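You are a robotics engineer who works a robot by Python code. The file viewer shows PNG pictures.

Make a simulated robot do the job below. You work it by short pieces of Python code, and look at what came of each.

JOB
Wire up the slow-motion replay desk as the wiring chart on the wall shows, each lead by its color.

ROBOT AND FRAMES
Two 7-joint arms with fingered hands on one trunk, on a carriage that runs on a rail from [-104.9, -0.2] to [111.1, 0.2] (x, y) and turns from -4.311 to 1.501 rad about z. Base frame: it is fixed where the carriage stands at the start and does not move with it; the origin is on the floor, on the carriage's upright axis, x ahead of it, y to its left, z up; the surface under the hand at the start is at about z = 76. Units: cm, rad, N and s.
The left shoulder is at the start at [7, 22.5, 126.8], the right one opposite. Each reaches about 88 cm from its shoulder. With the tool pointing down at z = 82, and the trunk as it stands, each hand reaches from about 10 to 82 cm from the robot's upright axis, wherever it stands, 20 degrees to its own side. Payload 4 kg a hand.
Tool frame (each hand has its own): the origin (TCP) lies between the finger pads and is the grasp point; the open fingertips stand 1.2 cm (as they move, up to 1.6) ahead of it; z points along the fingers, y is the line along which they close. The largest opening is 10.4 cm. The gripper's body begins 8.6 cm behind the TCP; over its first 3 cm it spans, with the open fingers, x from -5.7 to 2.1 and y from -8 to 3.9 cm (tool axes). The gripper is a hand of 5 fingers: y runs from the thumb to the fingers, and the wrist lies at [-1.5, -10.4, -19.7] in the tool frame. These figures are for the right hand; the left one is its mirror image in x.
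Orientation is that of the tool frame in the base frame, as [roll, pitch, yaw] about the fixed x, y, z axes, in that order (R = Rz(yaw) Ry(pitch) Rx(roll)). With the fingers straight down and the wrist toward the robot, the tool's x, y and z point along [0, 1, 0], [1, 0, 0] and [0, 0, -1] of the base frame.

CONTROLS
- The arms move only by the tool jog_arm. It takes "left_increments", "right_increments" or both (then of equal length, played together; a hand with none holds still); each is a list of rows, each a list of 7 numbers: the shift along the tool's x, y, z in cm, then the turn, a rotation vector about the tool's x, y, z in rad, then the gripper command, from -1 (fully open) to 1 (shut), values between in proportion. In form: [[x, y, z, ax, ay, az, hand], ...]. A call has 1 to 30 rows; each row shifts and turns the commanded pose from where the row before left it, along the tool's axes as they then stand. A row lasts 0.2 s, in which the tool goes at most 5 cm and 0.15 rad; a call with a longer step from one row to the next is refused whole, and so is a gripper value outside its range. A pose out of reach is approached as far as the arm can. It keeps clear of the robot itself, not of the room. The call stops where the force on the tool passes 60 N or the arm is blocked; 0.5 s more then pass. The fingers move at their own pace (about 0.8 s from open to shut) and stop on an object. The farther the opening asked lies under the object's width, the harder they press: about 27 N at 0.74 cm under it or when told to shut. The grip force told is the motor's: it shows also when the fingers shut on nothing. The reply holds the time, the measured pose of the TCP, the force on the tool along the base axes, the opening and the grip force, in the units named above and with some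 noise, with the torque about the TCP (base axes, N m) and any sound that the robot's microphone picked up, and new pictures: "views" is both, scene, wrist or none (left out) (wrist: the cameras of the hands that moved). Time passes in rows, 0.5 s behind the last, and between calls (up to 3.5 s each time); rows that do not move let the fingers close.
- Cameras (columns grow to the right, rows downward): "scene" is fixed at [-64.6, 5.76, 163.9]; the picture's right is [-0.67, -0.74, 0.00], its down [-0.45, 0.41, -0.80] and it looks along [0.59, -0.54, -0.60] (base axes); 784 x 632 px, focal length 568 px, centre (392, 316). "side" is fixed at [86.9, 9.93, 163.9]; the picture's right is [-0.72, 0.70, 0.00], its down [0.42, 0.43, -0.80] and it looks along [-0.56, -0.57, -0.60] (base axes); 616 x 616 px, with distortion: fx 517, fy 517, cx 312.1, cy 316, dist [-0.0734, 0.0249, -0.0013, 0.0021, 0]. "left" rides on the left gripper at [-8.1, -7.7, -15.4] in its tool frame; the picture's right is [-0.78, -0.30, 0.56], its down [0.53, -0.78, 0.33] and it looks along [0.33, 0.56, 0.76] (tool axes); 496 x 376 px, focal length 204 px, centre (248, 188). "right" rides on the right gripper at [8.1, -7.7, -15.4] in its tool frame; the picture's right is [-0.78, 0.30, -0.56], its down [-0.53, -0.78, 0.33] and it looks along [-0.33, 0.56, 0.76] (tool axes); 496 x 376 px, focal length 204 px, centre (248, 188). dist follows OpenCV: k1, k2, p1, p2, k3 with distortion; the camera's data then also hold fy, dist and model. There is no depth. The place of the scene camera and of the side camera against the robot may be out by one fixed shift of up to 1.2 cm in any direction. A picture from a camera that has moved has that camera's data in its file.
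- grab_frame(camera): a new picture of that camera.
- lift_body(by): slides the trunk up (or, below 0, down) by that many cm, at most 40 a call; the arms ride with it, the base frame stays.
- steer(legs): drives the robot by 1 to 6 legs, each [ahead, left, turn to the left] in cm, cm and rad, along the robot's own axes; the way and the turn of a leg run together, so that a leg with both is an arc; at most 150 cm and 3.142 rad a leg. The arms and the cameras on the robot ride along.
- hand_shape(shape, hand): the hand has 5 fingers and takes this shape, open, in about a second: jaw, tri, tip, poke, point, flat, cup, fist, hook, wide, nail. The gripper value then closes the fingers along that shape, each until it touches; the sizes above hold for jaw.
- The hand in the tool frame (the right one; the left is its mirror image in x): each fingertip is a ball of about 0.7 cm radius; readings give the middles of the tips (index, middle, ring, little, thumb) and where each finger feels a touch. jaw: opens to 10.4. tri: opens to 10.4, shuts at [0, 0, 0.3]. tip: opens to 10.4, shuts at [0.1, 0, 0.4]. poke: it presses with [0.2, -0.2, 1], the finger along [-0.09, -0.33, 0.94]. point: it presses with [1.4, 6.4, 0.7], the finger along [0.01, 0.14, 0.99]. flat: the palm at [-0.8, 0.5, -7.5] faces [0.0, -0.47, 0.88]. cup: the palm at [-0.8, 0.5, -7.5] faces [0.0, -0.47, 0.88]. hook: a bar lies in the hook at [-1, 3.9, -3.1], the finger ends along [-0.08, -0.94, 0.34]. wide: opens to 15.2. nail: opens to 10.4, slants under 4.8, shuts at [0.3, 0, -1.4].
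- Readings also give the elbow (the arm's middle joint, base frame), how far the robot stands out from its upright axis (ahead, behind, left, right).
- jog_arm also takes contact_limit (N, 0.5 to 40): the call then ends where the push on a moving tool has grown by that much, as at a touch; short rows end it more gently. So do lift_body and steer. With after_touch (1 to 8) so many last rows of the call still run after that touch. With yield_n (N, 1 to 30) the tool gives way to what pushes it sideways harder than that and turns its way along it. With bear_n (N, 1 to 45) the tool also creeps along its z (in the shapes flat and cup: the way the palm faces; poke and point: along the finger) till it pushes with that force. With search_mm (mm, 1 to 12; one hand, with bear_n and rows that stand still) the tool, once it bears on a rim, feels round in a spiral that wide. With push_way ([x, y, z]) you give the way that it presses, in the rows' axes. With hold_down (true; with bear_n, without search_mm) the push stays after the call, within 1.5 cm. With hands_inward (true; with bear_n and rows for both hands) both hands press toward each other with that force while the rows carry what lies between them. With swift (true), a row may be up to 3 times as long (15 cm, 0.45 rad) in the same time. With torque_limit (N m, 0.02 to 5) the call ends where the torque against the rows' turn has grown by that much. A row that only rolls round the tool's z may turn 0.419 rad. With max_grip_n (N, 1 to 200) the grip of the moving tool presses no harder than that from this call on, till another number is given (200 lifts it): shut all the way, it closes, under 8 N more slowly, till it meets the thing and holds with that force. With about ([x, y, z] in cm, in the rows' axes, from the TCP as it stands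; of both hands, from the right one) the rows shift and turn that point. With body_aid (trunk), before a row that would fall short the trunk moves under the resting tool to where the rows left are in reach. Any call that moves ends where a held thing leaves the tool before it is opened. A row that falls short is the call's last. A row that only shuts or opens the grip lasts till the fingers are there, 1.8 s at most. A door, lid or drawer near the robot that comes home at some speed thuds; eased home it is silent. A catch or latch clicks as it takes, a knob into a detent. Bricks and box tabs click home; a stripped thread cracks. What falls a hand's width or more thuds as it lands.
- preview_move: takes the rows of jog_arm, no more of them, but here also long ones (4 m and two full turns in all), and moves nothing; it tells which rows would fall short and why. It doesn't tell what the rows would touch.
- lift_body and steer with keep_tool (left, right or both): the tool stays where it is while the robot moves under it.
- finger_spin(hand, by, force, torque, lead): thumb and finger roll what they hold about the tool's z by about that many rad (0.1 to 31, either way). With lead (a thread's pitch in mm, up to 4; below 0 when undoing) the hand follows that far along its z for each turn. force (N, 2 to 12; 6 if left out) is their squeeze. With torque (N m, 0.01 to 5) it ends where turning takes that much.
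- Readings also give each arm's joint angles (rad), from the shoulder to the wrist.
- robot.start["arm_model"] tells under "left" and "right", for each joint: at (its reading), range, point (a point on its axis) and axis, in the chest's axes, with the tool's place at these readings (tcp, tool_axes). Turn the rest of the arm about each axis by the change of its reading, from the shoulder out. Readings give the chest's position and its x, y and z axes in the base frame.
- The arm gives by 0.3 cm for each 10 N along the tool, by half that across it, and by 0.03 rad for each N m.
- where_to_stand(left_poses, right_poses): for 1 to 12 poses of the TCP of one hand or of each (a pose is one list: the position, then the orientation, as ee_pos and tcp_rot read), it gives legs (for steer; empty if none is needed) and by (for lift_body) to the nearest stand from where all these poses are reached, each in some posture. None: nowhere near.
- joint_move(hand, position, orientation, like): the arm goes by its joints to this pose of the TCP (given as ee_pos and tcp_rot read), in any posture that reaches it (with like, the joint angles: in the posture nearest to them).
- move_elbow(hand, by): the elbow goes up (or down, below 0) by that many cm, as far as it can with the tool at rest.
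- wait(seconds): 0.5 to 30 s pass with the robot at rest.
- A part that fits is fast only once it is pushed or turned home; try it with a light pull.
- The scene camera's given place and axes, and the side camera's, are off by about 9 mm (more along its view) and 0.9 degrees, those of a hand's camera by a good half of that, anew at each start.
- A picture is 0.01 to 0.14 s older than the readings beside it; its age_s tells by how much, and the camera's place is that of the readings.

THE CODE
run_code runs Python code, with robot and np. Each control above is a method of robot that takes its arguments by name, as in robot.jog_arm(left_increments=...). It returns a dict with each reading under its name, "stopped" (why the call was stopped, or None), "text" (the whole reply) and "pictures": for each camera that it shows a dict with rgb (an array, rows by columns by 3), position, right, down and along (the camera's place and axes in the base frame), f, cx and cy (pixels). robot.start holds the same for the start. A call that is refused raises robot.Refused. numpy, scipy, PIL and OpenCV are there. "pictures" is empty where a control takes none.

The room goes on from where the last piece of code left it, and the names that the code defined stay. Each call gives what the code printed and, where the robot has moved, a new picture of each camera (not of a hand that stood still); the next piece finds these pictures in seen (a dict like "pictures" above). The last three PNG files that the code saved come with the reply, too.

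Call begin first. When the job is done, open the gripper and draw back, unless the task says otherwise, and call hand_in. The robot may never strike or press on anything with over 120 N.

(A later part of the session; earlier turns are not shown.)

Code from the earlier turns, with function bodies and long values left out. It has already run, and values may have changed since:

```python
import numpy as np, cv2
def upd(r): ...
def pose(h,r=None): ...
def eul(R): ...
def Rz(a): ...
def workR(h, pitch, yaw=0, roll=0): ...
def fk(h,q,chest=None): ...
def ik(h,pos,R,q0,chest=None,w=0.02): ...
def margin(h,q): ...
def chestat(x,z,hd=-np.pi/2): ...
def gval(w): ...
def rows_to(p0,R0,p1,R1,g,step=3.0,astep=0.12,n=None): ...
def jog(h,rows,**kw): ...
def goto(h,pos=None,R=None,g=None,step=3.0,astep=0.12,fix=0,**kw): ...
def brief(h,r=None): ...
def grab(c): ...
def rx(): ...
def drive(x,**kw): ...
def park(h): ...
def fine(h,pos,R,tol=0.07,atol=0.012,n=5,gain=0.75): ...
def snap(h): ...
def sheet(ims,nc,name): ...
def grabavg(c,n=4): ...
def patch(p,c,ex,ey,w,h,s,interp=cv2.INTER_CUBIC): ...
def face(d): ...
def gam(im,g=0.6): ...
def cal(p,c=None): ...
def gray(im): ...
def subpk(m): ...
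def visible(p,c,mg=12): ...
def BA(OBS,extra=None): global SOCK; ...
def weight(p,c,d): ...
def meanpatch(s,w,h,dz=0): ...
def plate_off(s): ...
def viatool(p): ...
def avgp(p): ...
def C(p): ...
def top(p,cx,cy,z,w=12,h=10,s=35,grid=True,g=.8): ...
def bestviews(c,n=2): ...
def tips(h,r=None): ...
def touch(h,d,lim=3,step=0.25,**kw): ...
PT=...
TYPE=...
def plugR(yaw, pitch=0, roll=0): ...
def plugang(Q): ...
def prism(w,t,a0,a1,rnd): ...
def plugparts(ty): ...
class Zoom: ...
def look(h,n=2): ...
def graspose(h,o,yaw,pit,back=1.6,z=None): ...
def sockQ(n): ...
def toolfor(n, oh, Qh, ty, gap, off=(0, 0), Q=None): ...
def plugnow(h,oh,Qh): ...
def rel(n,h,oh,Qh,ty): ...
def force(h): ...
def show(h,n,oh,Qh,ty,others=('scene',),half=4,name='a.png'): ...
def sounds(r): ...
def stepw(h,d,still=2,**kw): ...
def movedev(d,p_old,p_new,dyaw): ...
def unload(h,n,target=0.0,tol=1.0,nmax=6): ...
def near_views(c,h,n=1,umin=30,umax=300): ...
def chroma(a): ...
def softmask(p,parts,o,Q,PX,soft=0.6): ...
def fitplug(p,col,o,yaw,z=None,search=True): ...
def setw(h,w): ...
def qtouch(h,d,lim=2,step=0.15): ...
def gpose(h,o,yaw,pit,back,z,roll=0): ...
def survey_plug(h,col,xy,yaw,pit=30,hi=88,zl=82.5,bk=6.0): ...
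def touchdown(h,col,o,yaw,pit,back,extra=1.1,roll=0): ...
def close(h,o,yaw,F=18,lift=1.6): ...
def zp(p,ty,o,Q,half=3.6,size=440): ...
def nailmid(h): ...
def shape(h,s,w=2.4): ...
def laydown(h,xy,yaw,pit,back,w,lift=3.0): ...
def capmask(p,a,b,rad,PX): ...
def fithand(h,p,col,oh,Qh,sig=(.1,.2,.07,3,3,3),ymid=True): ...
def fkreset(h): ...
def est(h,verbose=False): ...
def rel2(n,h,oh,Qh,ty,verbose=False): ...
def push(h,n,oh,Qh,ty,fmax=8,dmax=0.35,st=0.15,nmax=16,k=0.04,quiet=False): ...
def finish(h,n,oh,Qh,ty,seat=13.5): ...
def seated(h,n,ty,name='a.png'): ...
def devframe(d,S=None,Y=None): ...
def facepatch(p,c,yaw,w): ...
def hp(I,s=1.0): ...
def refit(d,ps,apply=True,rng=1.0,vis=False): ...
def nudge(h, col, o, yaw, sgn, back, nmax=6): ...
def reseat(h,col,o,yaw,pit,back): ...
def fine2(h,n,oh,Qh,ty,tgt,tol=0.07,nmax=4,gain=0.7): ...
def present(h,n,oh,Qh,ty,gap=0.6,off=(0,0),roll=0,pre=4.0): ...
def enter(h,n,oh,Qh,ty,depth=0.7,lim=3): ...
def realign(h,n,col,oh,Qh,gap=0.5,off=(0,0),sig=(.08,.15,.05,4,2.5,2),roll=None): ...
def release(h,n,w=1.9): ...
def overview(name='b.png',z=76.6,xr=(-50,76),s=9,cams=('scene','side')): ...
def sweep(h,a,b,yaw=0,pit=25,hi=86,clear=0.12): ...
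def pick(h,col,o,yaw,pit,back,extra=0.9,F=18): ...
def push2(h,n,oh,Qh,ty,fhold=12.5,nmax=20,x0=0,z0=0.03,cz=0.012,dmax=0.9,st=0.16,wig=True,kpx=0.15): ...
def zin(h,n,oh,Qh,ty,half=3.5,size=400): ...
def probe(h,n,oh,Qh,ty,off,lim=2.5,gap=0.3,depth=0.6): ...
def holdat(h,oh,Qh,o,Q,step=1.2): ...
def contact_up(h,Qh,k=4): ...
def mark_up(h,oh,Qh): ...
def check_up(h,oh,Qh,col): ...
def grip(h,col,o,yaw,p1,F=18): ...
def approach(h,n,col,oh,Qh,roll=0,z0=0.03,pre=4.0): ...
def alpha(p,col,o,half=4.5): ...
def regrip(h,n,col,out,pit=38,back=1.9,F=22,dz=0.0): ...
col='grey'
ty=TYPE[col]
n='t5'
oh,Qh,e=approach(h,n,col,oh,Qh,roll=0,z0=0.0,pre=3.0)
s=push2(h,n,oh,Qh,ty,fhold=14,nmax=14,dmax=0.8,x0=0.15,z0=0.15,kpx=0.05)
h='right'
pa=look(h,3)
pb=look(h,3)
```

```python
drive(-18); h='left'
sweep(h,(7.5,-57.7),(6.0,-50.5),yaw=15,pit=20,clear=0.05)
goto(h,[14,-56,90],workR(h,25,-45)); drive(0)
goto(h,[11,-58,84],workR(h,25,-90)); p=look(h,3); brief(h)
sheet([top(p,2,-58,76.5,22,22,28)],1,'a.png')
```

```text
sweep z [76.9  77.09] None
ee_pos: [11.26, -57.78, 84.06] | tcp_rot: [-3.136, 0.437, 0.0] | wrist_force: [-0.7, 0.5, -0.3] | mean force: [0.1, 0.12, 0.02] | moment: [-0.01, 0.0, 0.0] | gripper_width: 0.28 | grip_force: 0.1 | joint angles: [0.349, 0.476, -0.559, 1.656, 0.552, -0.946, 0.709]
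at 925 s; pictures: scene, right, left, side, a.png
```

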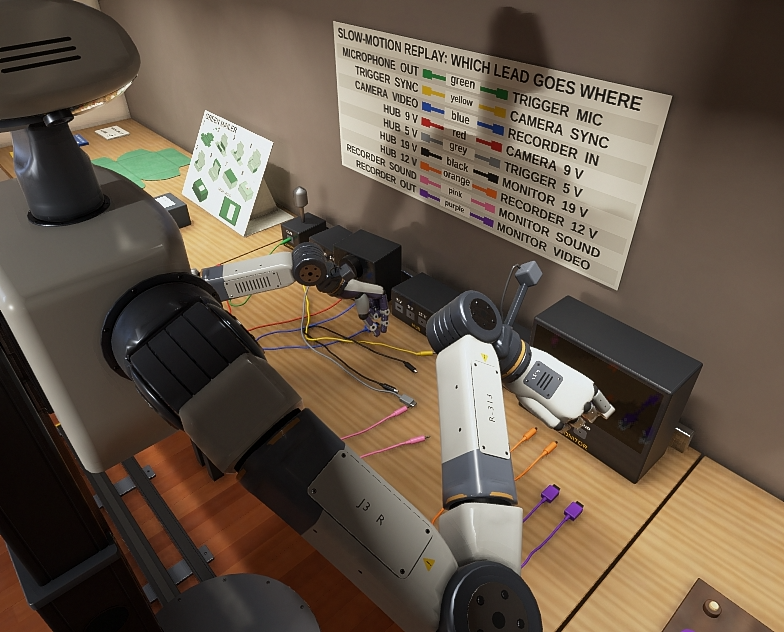

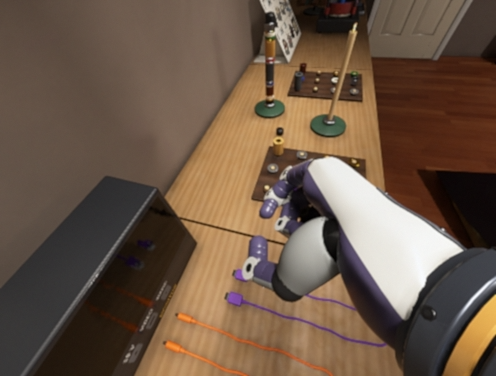

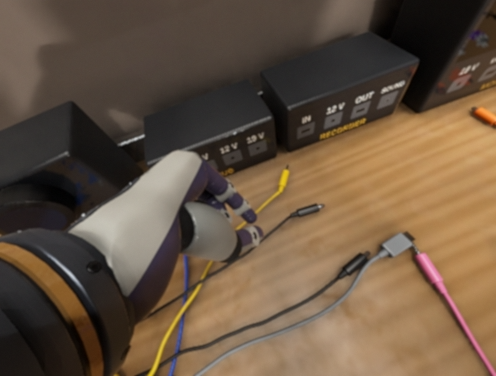

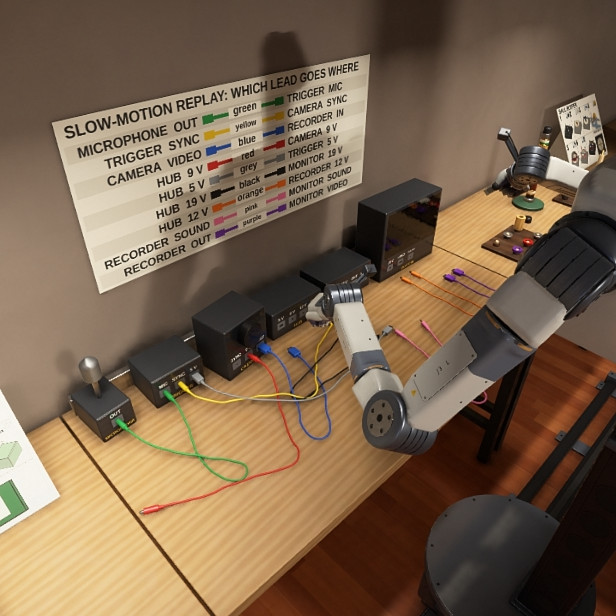

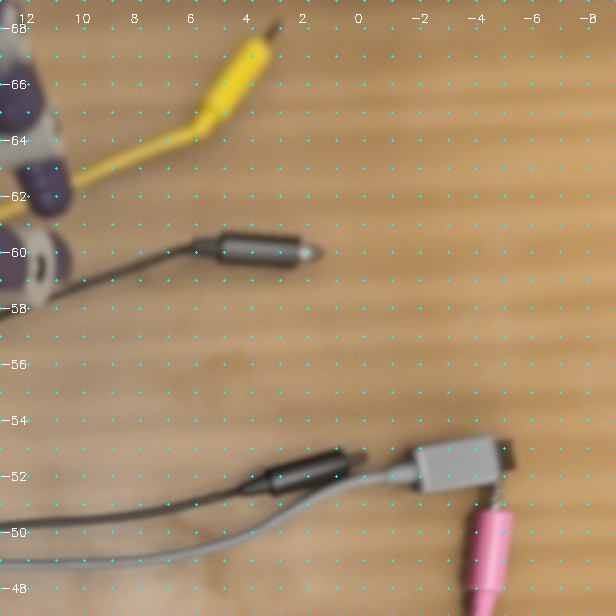

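```python
col='black'; ty=TYPE[col]; shape(h,'nail')
p,o,yaw,s=survey_plug(h,col,(2.2,-60),-94,22,zl=82,bk=5.5)
res=pick(h,col,o,yaw,22,1.4)
```

```text
fit [  2.39 -60.    76.5 ] -93.7 0.82
goto off by 0.4 0.007
touch True None tips rel [[1.74, -1.44, 0.05], [-1.83, -1.62, 0.26]] z [76.55 76.76] q [0.438, 0.244, -0.689, 1.267, 0.422, -0.75, 0.642]
shut w 0.89 4.4 [[-0.09, 0.81, -1.16], None, None, None, [-0.17, -0.79, -1.41]]
held w 0.57 8.1 [[-0.32, 0.41, -1.25], None, None, None, [-0.23, -0.71, -1.35]] [-0.39, 0.9, -1.31] [-0.29, -1.25, -1.51]
inhand d(side,fwd,up,yaw,pitch,roll) [-0.07 -0.09  0.01 -6.09 -2.12  0.34] tip shift [-0.35 -0.11 -0.09]
up0 1.17 1.27
at 950 s; pictures: scene, left, side, c.png
```

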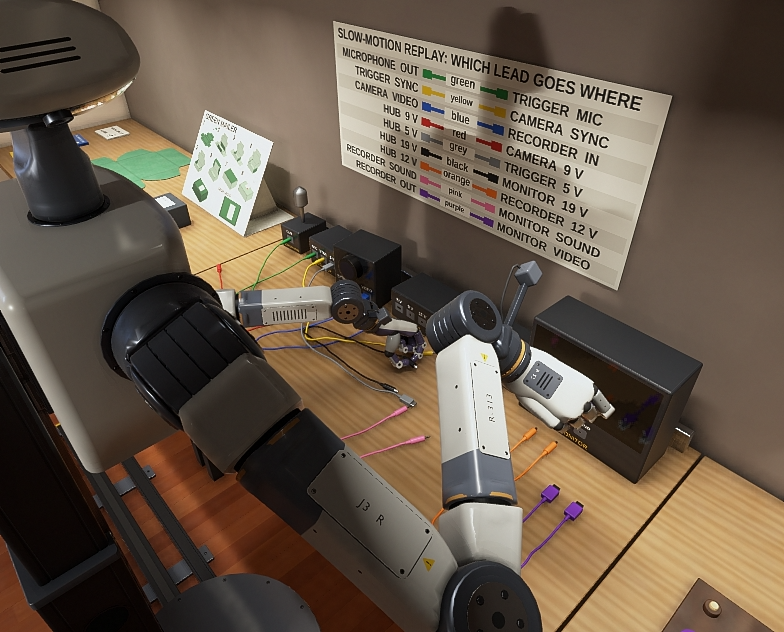

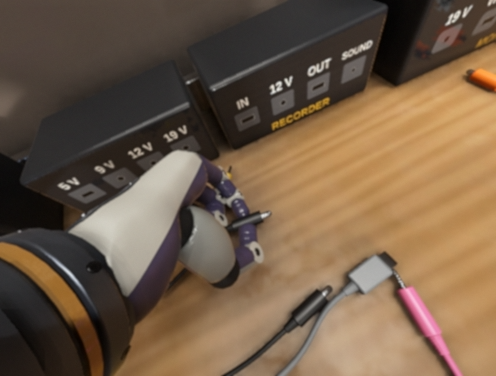

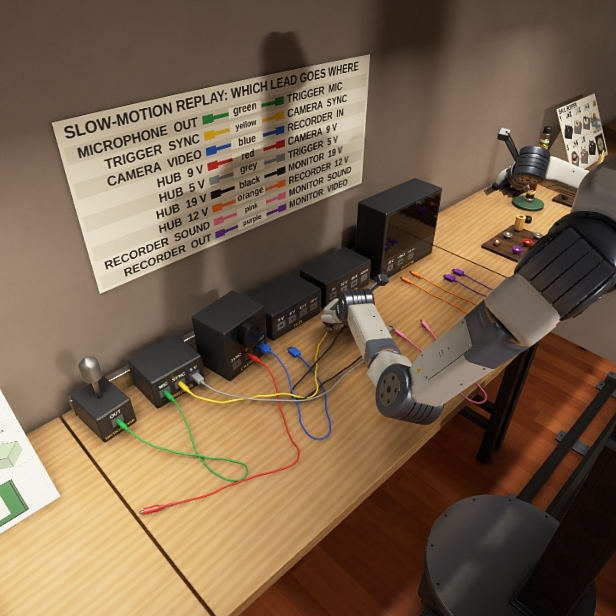

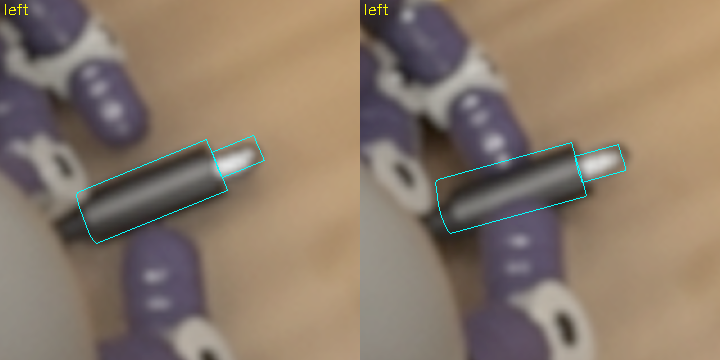

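```python
import inspect
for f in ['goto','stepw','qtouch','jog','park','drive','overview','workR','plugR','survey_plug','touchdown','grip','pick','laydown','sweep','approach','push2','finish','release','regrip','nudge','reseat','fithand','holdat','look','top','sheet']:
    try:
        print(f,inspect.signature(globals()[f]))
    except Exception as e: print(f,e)
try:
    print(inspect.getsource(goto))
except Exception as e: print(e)
brief('left');brief('right')
overview()
```

```text
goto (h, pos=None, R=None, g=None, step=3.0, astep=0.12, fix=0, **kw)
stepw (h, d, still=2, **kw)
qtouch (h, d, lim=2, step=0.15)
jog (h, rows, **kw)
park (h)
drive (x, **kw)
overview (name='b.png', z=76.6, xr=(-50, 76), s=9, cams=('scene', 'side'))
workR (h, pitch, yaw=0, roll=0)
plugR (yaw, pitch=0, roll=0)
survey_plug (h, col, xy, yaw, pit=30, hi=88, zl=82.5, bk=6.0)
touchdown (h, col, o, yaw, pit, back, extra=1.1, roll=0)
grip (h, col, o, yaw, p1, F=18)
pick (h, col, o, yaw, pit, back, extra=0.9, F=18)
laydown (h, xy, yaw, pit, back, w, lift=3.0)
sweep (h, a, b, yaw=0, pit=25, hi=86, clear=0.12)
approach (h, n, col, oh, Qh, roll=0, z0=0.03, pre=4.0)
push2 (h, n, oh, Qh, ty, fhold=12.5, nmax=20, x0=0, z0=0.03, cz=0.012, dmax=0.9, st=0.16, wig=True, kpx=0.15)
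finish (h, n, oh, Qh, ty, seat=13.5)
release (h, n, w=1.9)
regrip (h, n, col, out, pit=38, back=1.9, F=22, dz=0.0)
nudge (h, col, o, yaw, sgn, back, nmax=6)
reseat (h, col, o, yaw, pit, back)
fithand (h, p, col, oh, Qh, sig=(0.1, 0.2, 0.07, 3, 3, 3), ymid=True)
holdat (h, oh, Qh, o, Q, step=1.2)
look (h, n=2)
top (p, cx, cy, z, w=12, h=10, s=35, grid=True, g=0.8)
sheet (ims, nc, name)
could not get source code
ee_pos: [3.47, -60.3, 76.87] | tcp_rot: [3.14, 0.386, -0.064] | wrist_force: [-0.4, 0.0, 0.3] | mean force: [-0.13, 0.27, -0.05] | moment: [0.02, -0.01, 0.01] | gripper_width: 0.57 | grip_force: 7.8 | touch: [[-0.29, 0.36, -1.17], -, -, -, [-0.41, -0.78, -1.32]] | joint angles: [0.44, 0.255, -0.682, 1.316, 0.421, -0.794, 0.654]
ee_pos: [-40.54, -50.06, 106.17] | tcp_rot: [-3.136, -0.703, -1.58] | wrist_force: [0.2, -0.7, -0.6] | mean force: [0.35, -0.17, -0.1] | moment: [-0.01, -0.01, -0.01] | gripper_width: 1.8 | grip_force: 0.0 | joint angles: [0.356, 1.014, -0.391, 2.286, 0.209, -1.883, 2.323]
at 950 s; pictures: b.png
```

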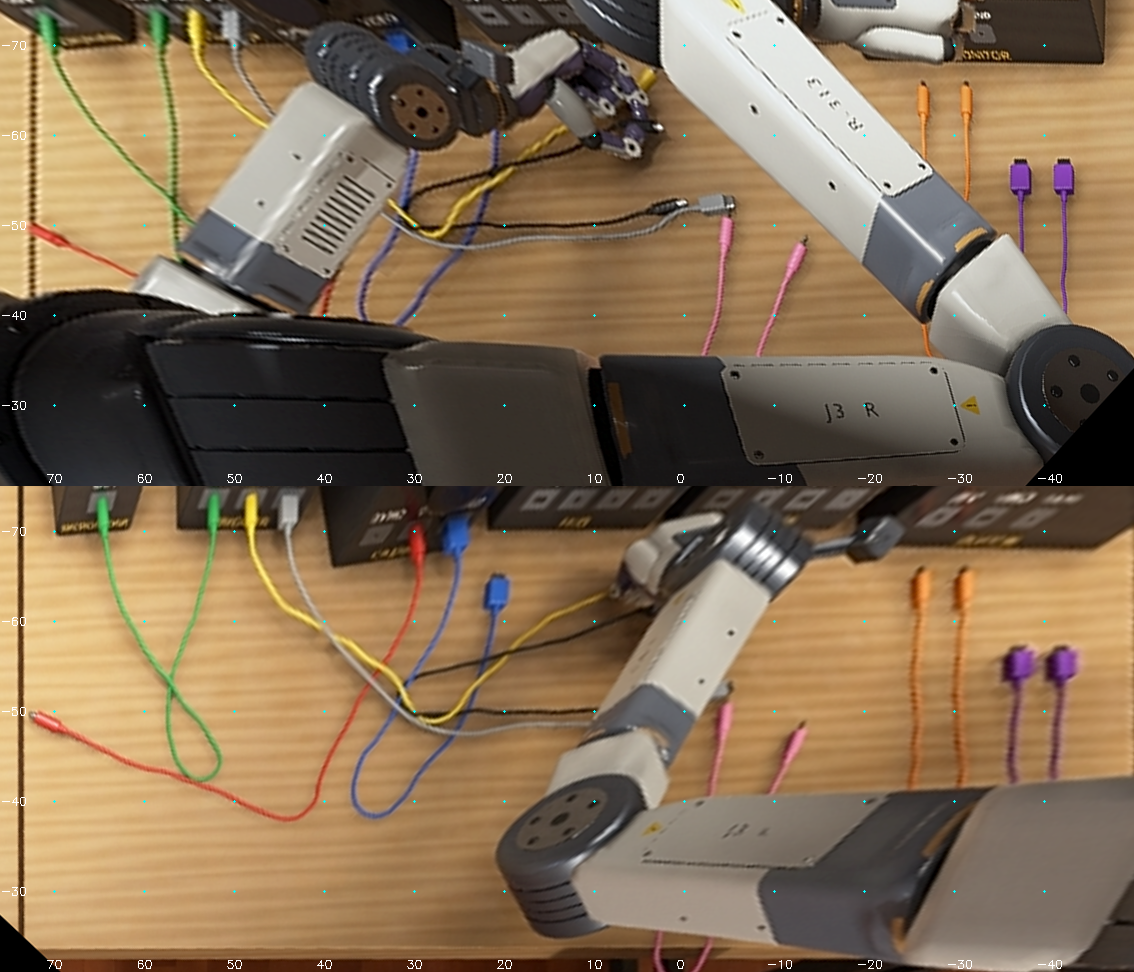

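```python
from PIL import Image
ps=cal(grabavg('side')); pc=cal(grabavg('scene'))
a=top(ps,22,-55,76.5,w=36,h=22,s=28); b=top(pc,22,-55,76.5,w=36,h=22,s=28)
print(type(a))
sheet([a,b],1,'a.png')
```

```text
<class 'numpy.ndarray'>
at 950 s; pictures: a.png
```

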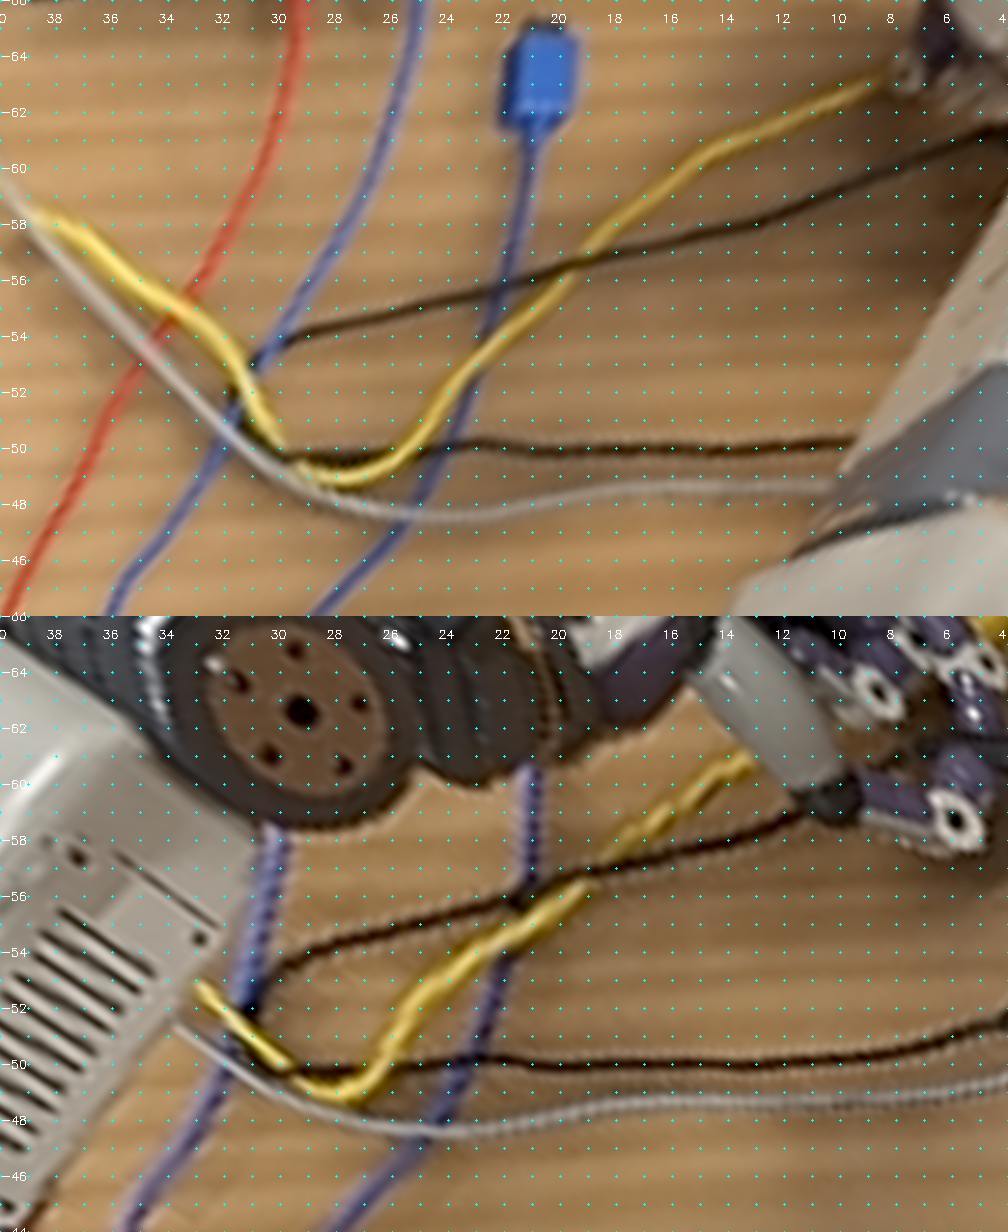

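```python
h='left';col='black';oh,Qh=res
P,R=pose(h)
r=goto(h,np.array([-3,-57,86.]),R,step=1.5,contact_limit=4)
print(r['stopped']);brief(h)
r=drive(-10,contact_limit=4);print(r['stopped'],rx());brief(h)
ps=cal(grabavg('side')); pc=cal(grabavg('scene'))
sheet([top(ps,15,-55,76.5,w=70,h=30,s=16,g=0.8),top(pc,15,-55,76.5,w=70,h=30,s=16)],1,'a.png')
```

```text
None
ee_pos: [-2.93, -57.03, 85.93] | tcp_rot: [3.138, 0.386, -0.065] | wrist_force: [0.2, 0.3, -0.4] | moment: [-0.01, 0.02, 0.01] | gripper_width: 0.57 | grip_force: 8.0 | touch: [[-0.26, 0.41, -1.15], -, -, -, [-0.3, -0.63, -1.26]] | joint angles: [0.473, 0.211, -0.747, 1.606, 0.288, -1.096, 0.867]
None -9.9
ee_pos: [-12.85, -56.94, 85.89] | tcp_rot: [3.14, 0.386, -0.064] | wrist_force: [-0.4, 0.1, 0.2] | moment: [0.02, -0.01, 0.05] | gripper_width: 0.57 | grip_force: 8.5 | touch: [[-0.32, 0.4, -1.21], -, -, -, [-0.25, -0.68, -1.3]] | joint angles: [0.473, 0.211, -0.747, 1.606, 0.288, -1.096, 0.867]
at 958 s; pictures: scene, right, left, side, a.png
```

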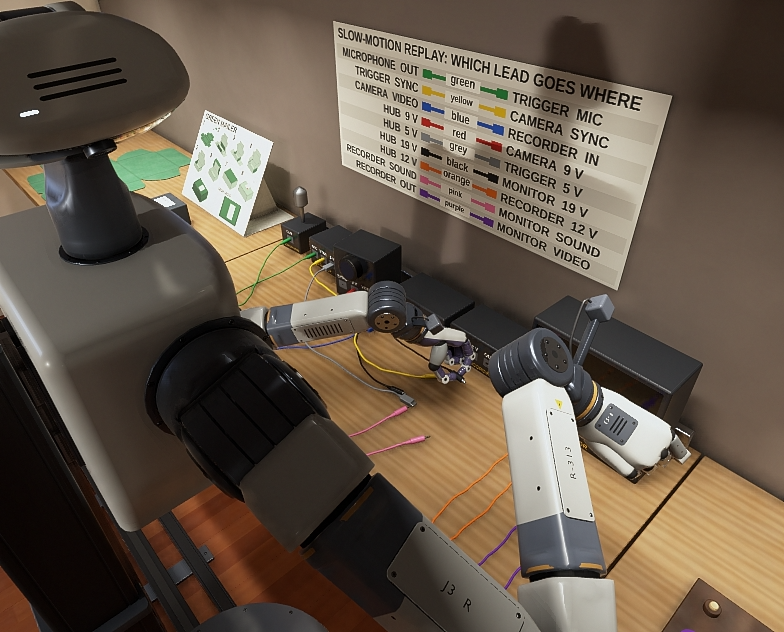

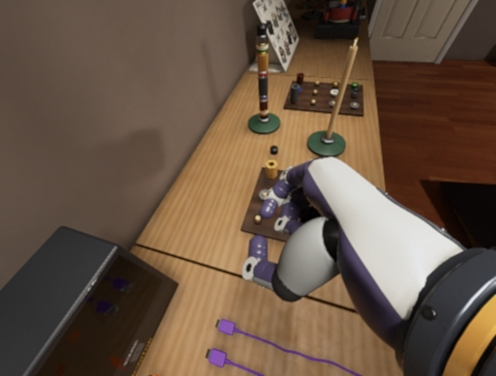

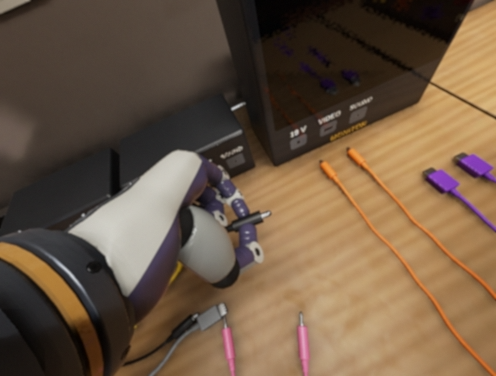

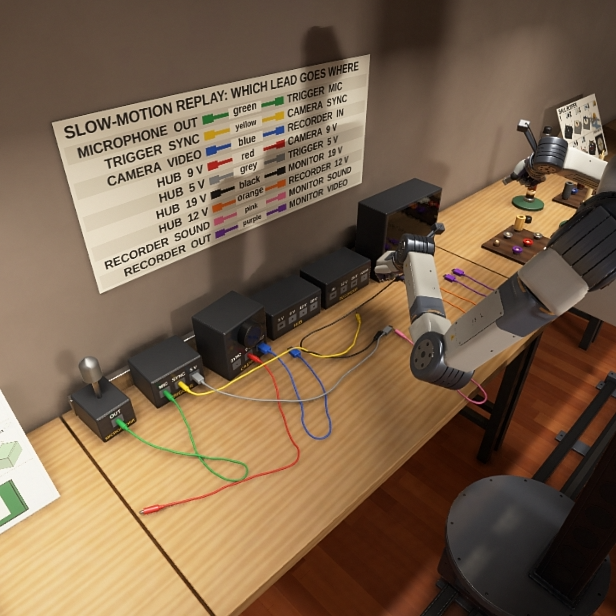

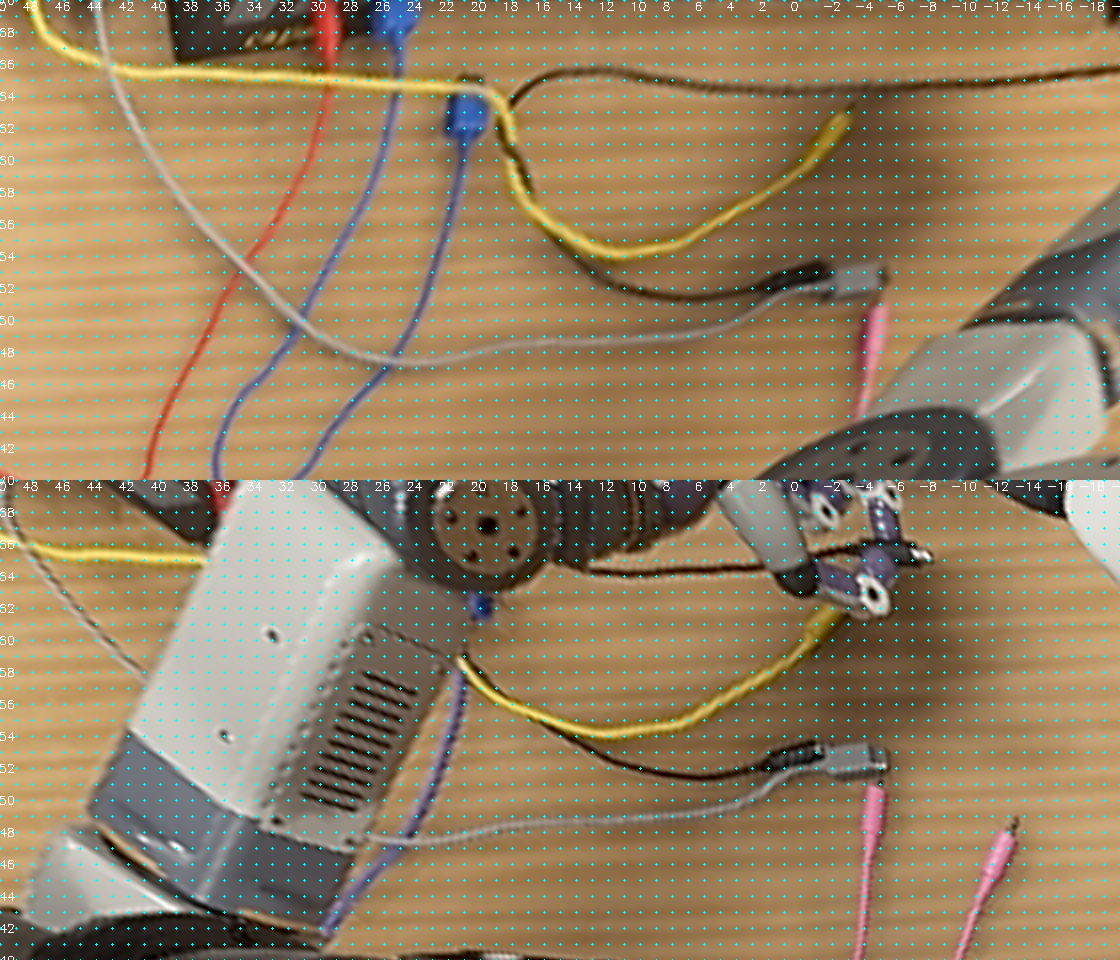

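```python
P,R=pose(h)
r=goto(h,P+np.array([0,3,5.]),R,step=1.5,contact_limit=3)
print(r['stopped']);brief(h)
r=drive(-19,contact_limit=3);print(r['stopped'],rx());brief(h)
ps=cal(grabavg('side'))
sheet([top(ps,12,-57,76.5,w=80,h=36,s=14,g=5)],1,'a.png')
```

```text
None
ee_pos: [-13.03, -54.1, 90.94] | tcp_rot: [3.14, 0.386, -0.062] | wrist_force: [0.8, -1.4, 0.1] | moment: [-0.02, 0.04, -0.01] | gripper_width: 0.57 | grip_force: 7.7 | touch: [[-0.35, 0.38, -1.25], -, -, -, [-0.22, -0.73, -1.32]] | joint angles: [0.463, 0.229, -0.733, 1.801, 0.278, -1.267, 0.911]
None -19.13
ee_pos: [-21.84, -54.13, 90.81] | tcp_rot: [3.14, 0.386, -0.064] | wrist_force: [0.5, -0.4, -0.6] | moment: [-0.02, -0.01, 0.0] | gripper_width: 0.57 | grip_force: 8.0 | touch: [[-0.29, 0.38, -1.14], -, -, -, [-0.26, -0.75, -1.27]] | joint angles: [0.463, 0.229, -0.733, 1.801, 0.278, -1.267, 0.911]
at 963 s; pictures: scene, right, left, side, a.png
```

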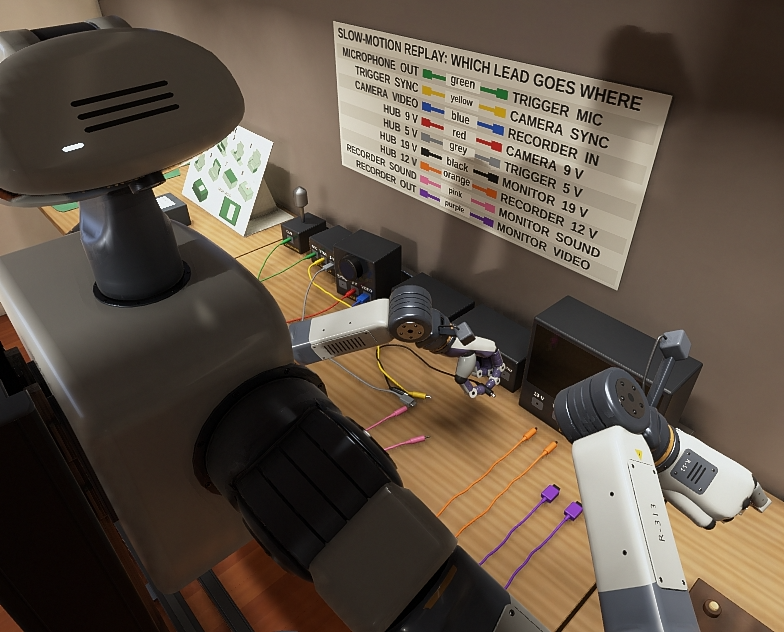

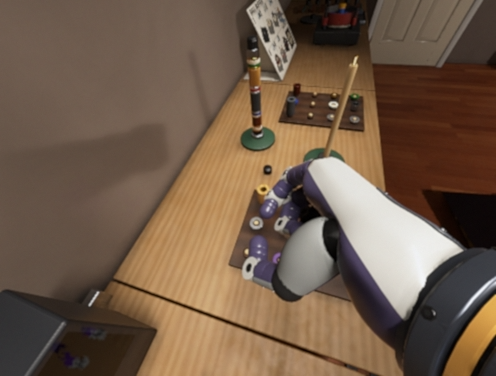

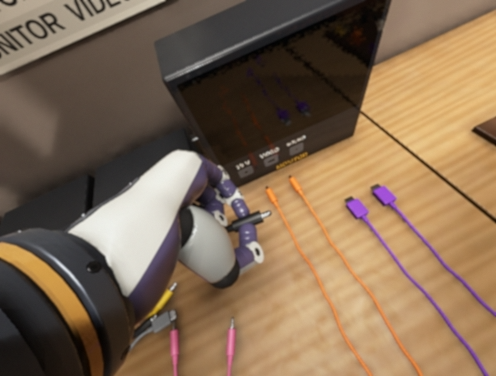

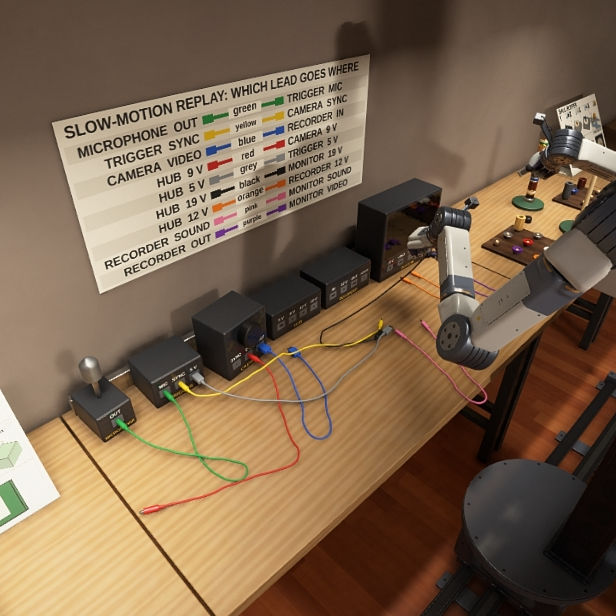

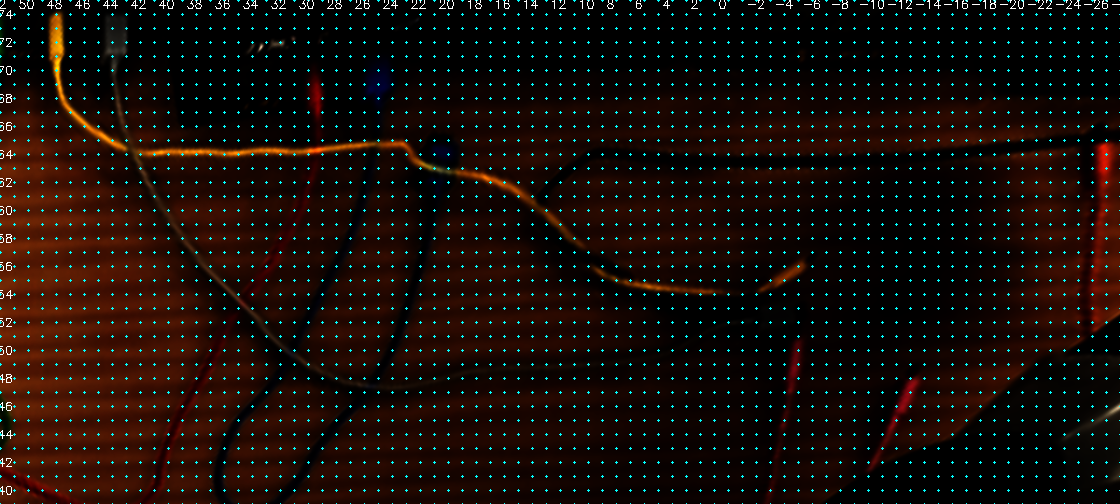

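```python
P,R=pose(h)
r=goto(h,P+np.array([0,3,5.]),R,step=1.5,contact_limit=3)
print(r['stopped']);brief(h)
r=drive(-29,contact_limit=3);print(r['stopped'],rx());brief(h)
ps=cal(grabavg('side'))
sheet([top(ps,5,-57,76.5,w=60,h=30,s=19)],1,'a.png')
```

```text
goto off by 0.44 0.003
None
ee_pos: [-22.19, -50.86, 95.84] | tcp_rot: [3.138, 0.386, -0.063] | wrist_force: [0.2, 0.1, 0.5] | moment: [0.02, 0.03, 0.0] | gripper_width: 0.57 | grip_force: 7.7 | touch: [[-0.28, 0.4, -1.2], -, -, -, [-0.26, -0.71, -1.21]] | joint angles: [0.471, 0.223, -0.724, 1.977, 0.274, -1.449, 0.955]
None -28.63
ee_pos: [-32.0, -50.92, 95.97] | tcp_rot: [-3.141, 0.386, -0.063] | wrist_force: [0.2, -0.4, -0.9] | moment: [0.04, -0.02, 0.02] | gripper_width: 0.57 | grip_force: 7.5 | touch: [[-0.35, 0.42, -1.14], -, -, -, [-0.25, -0.77, -1.21]] | joint angles: [0.471, 0.223, -0.724, 1.977, 0.276, -1.45, 0.953]
at 968 s; pictures: scene, right, left, side, a.png
```

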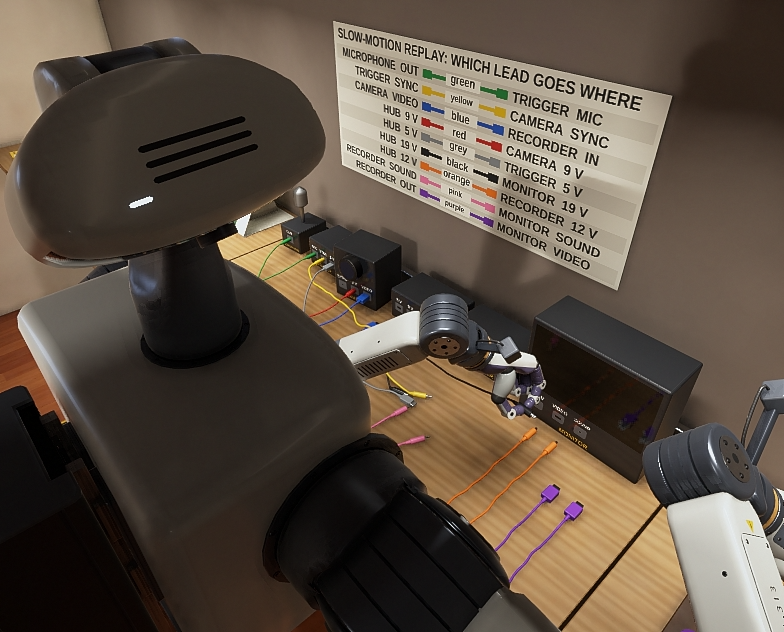

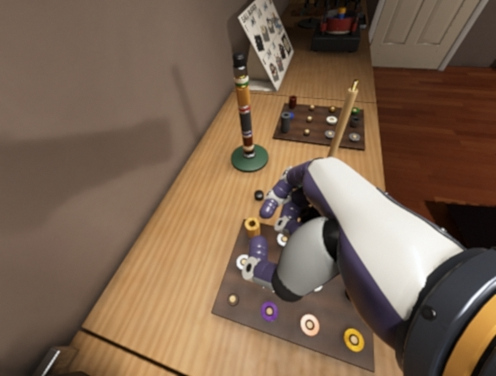

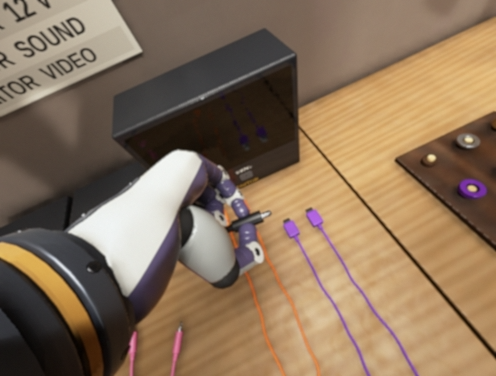

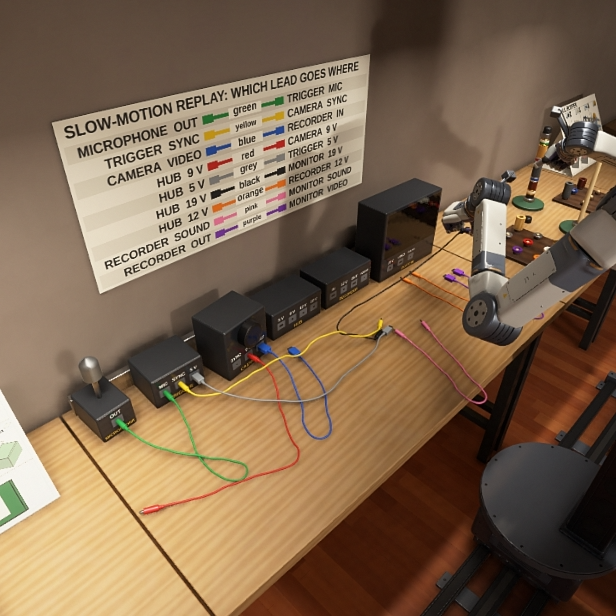

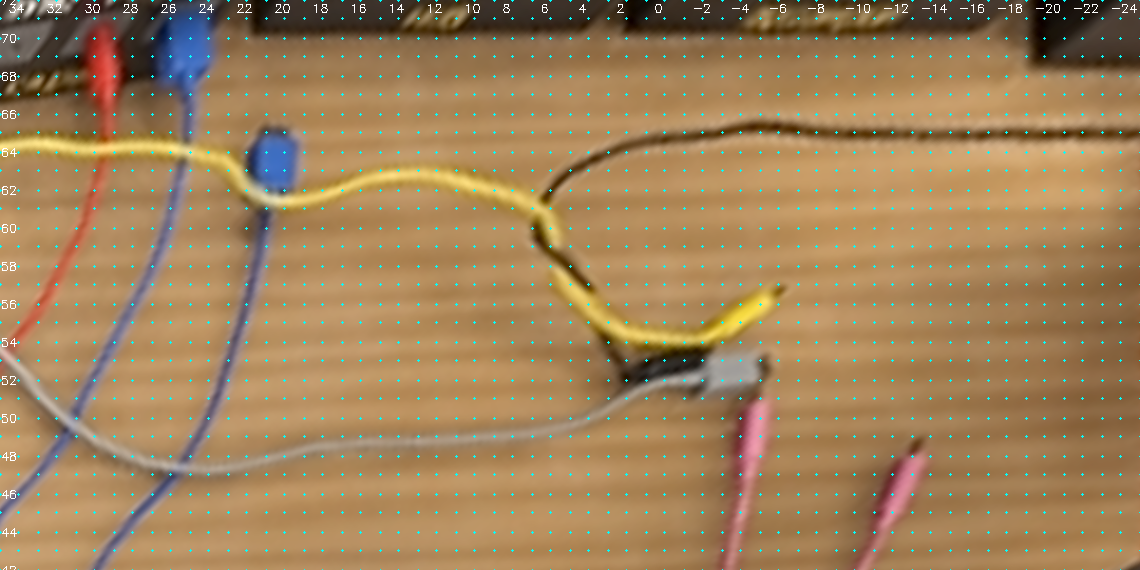

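```python
P,R=pose(h)
r=drive(-34,contact_limit=3);print(r['stopped'],rx());brief(h)
P,R=pose(h)
r=goto(h,P+np.array([-3,0,10.]),R,step=1.5,contact_limit=3)
print(r['stopped']);brief(h)
ps=cal(grabavg('side'))
sheet([top(ps,0,-57,76.5,w=60,h=30,s=19)],1,'a.png')
```

```text
None -34.1
ee_pos: [-37.18, -50.99, 95.88] | tcp_rot: [-3.141, 0.386, -0.063] | wrist_force: [1.0, -0.9, 0.1] | moment: [-0.03, 0.02, 0.01] | gripper_width: 0.57 | grip_force: 8.1 | touch: [[-0.26, 0.39, -1.17], -, -, -, [-0.4, -0.7, -1.23]] | joint angles: [0.471, 0.223, -0.724, 1.977, 0.276, -1.45, 0.953]
None
ee_pos: [-40.16, -50.9, 106.01] | tcp_rot: [3.141, 0.385, -0.063] | wrist_force: [0.3, 0.1, -1.7] | moment: [0.0, 0.03, 0.01] | gripper_width: 0.57 | grip_force: 8.1 | touch: [[-0.34, 0.46, -1.24], -, -, -, [-0.35, -0.67, -1.28]] | joint angles: [0.815, 0.213, -0.857, 2.002, 0.461, -1.648, 1.185]
at 976 s; pictures: scene, right, left, side, a.png
```

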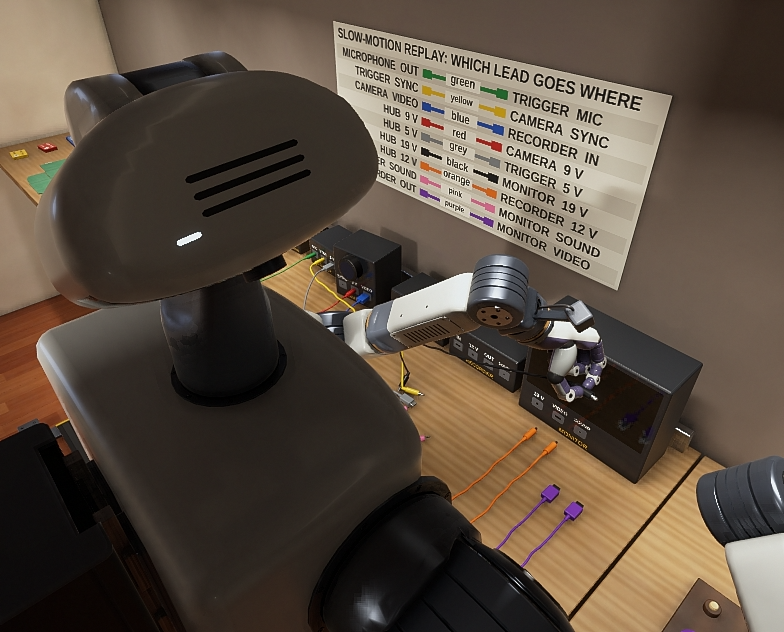

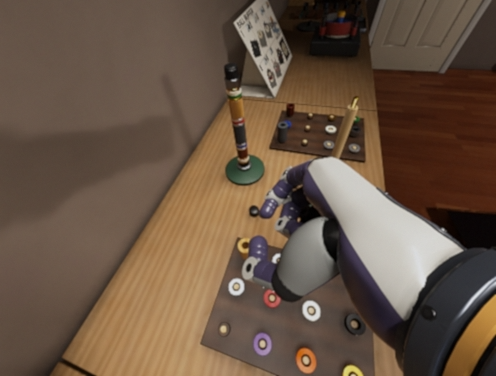

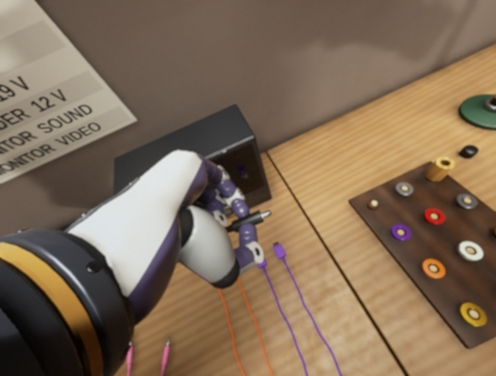

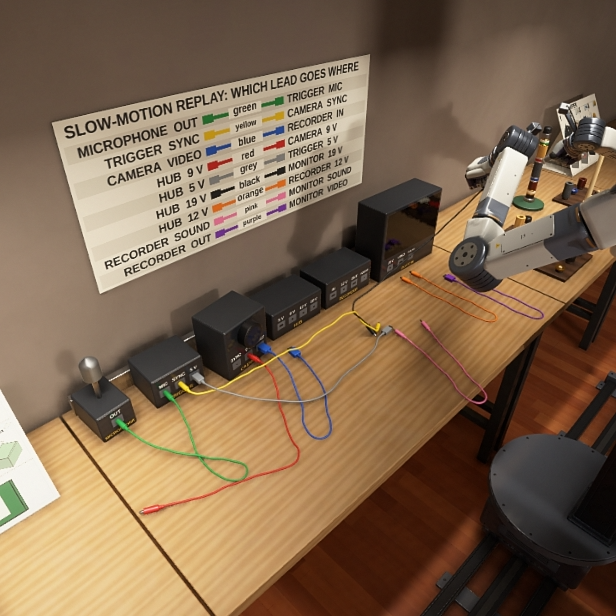

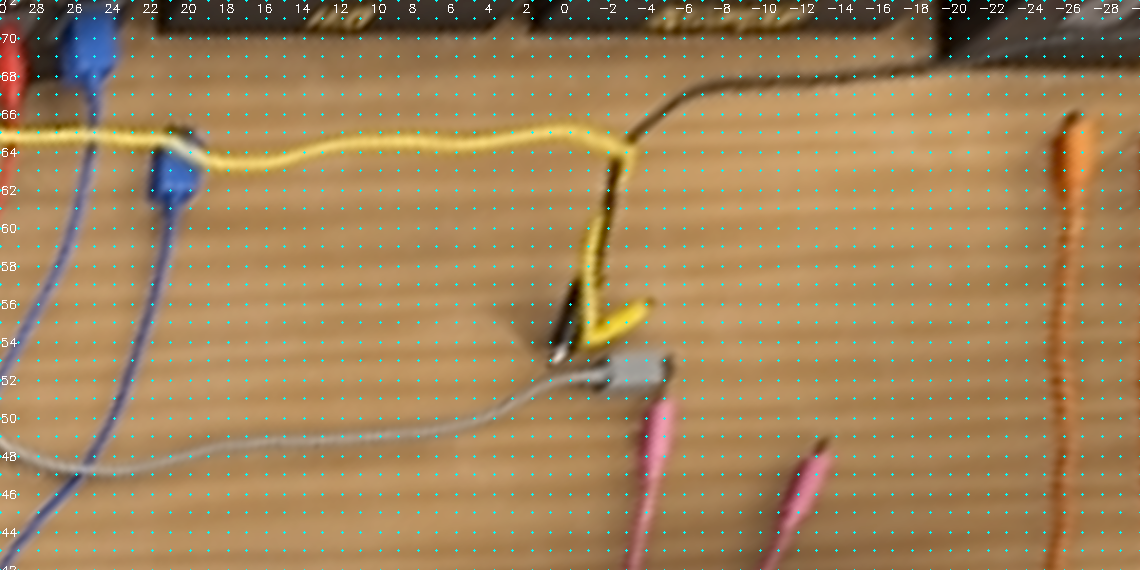

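```python
P,R=pose(h)
r=goto(h,np.array([-48,-49,100.]),R,step=1.0,contact_limit=3)
print(r['stopped'], r['text'][-300:]);brief(h)
ps=cal(grabavg('side'))
sheet([top(ps,-5,-57,76.5,w=60,h=30,s=19)],1,'a.png')
```

```text
None llow a turn about the tool's z of: [4.014, -0.698]
trunk travel left (down, up): [-76.5, 17.5]
robot x, y, heading: [-34.07, 0.18, -1.58]
stands out: [54.4, 22.8, 167.3, 93.1]
chest position: [-33.97, 0.05, 126.95]
chest axes: [[-0.0133, -0.9999, 0.0], [0.9999, -0.0133, 0.0001], [-0.0001, 0.0, 1.0]]
ee_pos: [-48.21, -48.85, 99.84] | tcp_rot: [3.141, 0.385, -0.063] | wrist_force: [-0.3, 0.4, -0.4] | moment: [-0.02, 0.03, 0.02] | gripper_width: 0.57 | grip_force: 7.6 | touch: [[-0.28, 0.49, -1.19], -, -, -, [-0.25, -0.69, -1.26]] | joint angles: [0.789, 0.091, -1.072, 1.857, 0.3, -1.531, 1.323]
at 980 s; pictures: scene, left, side, a.png
```

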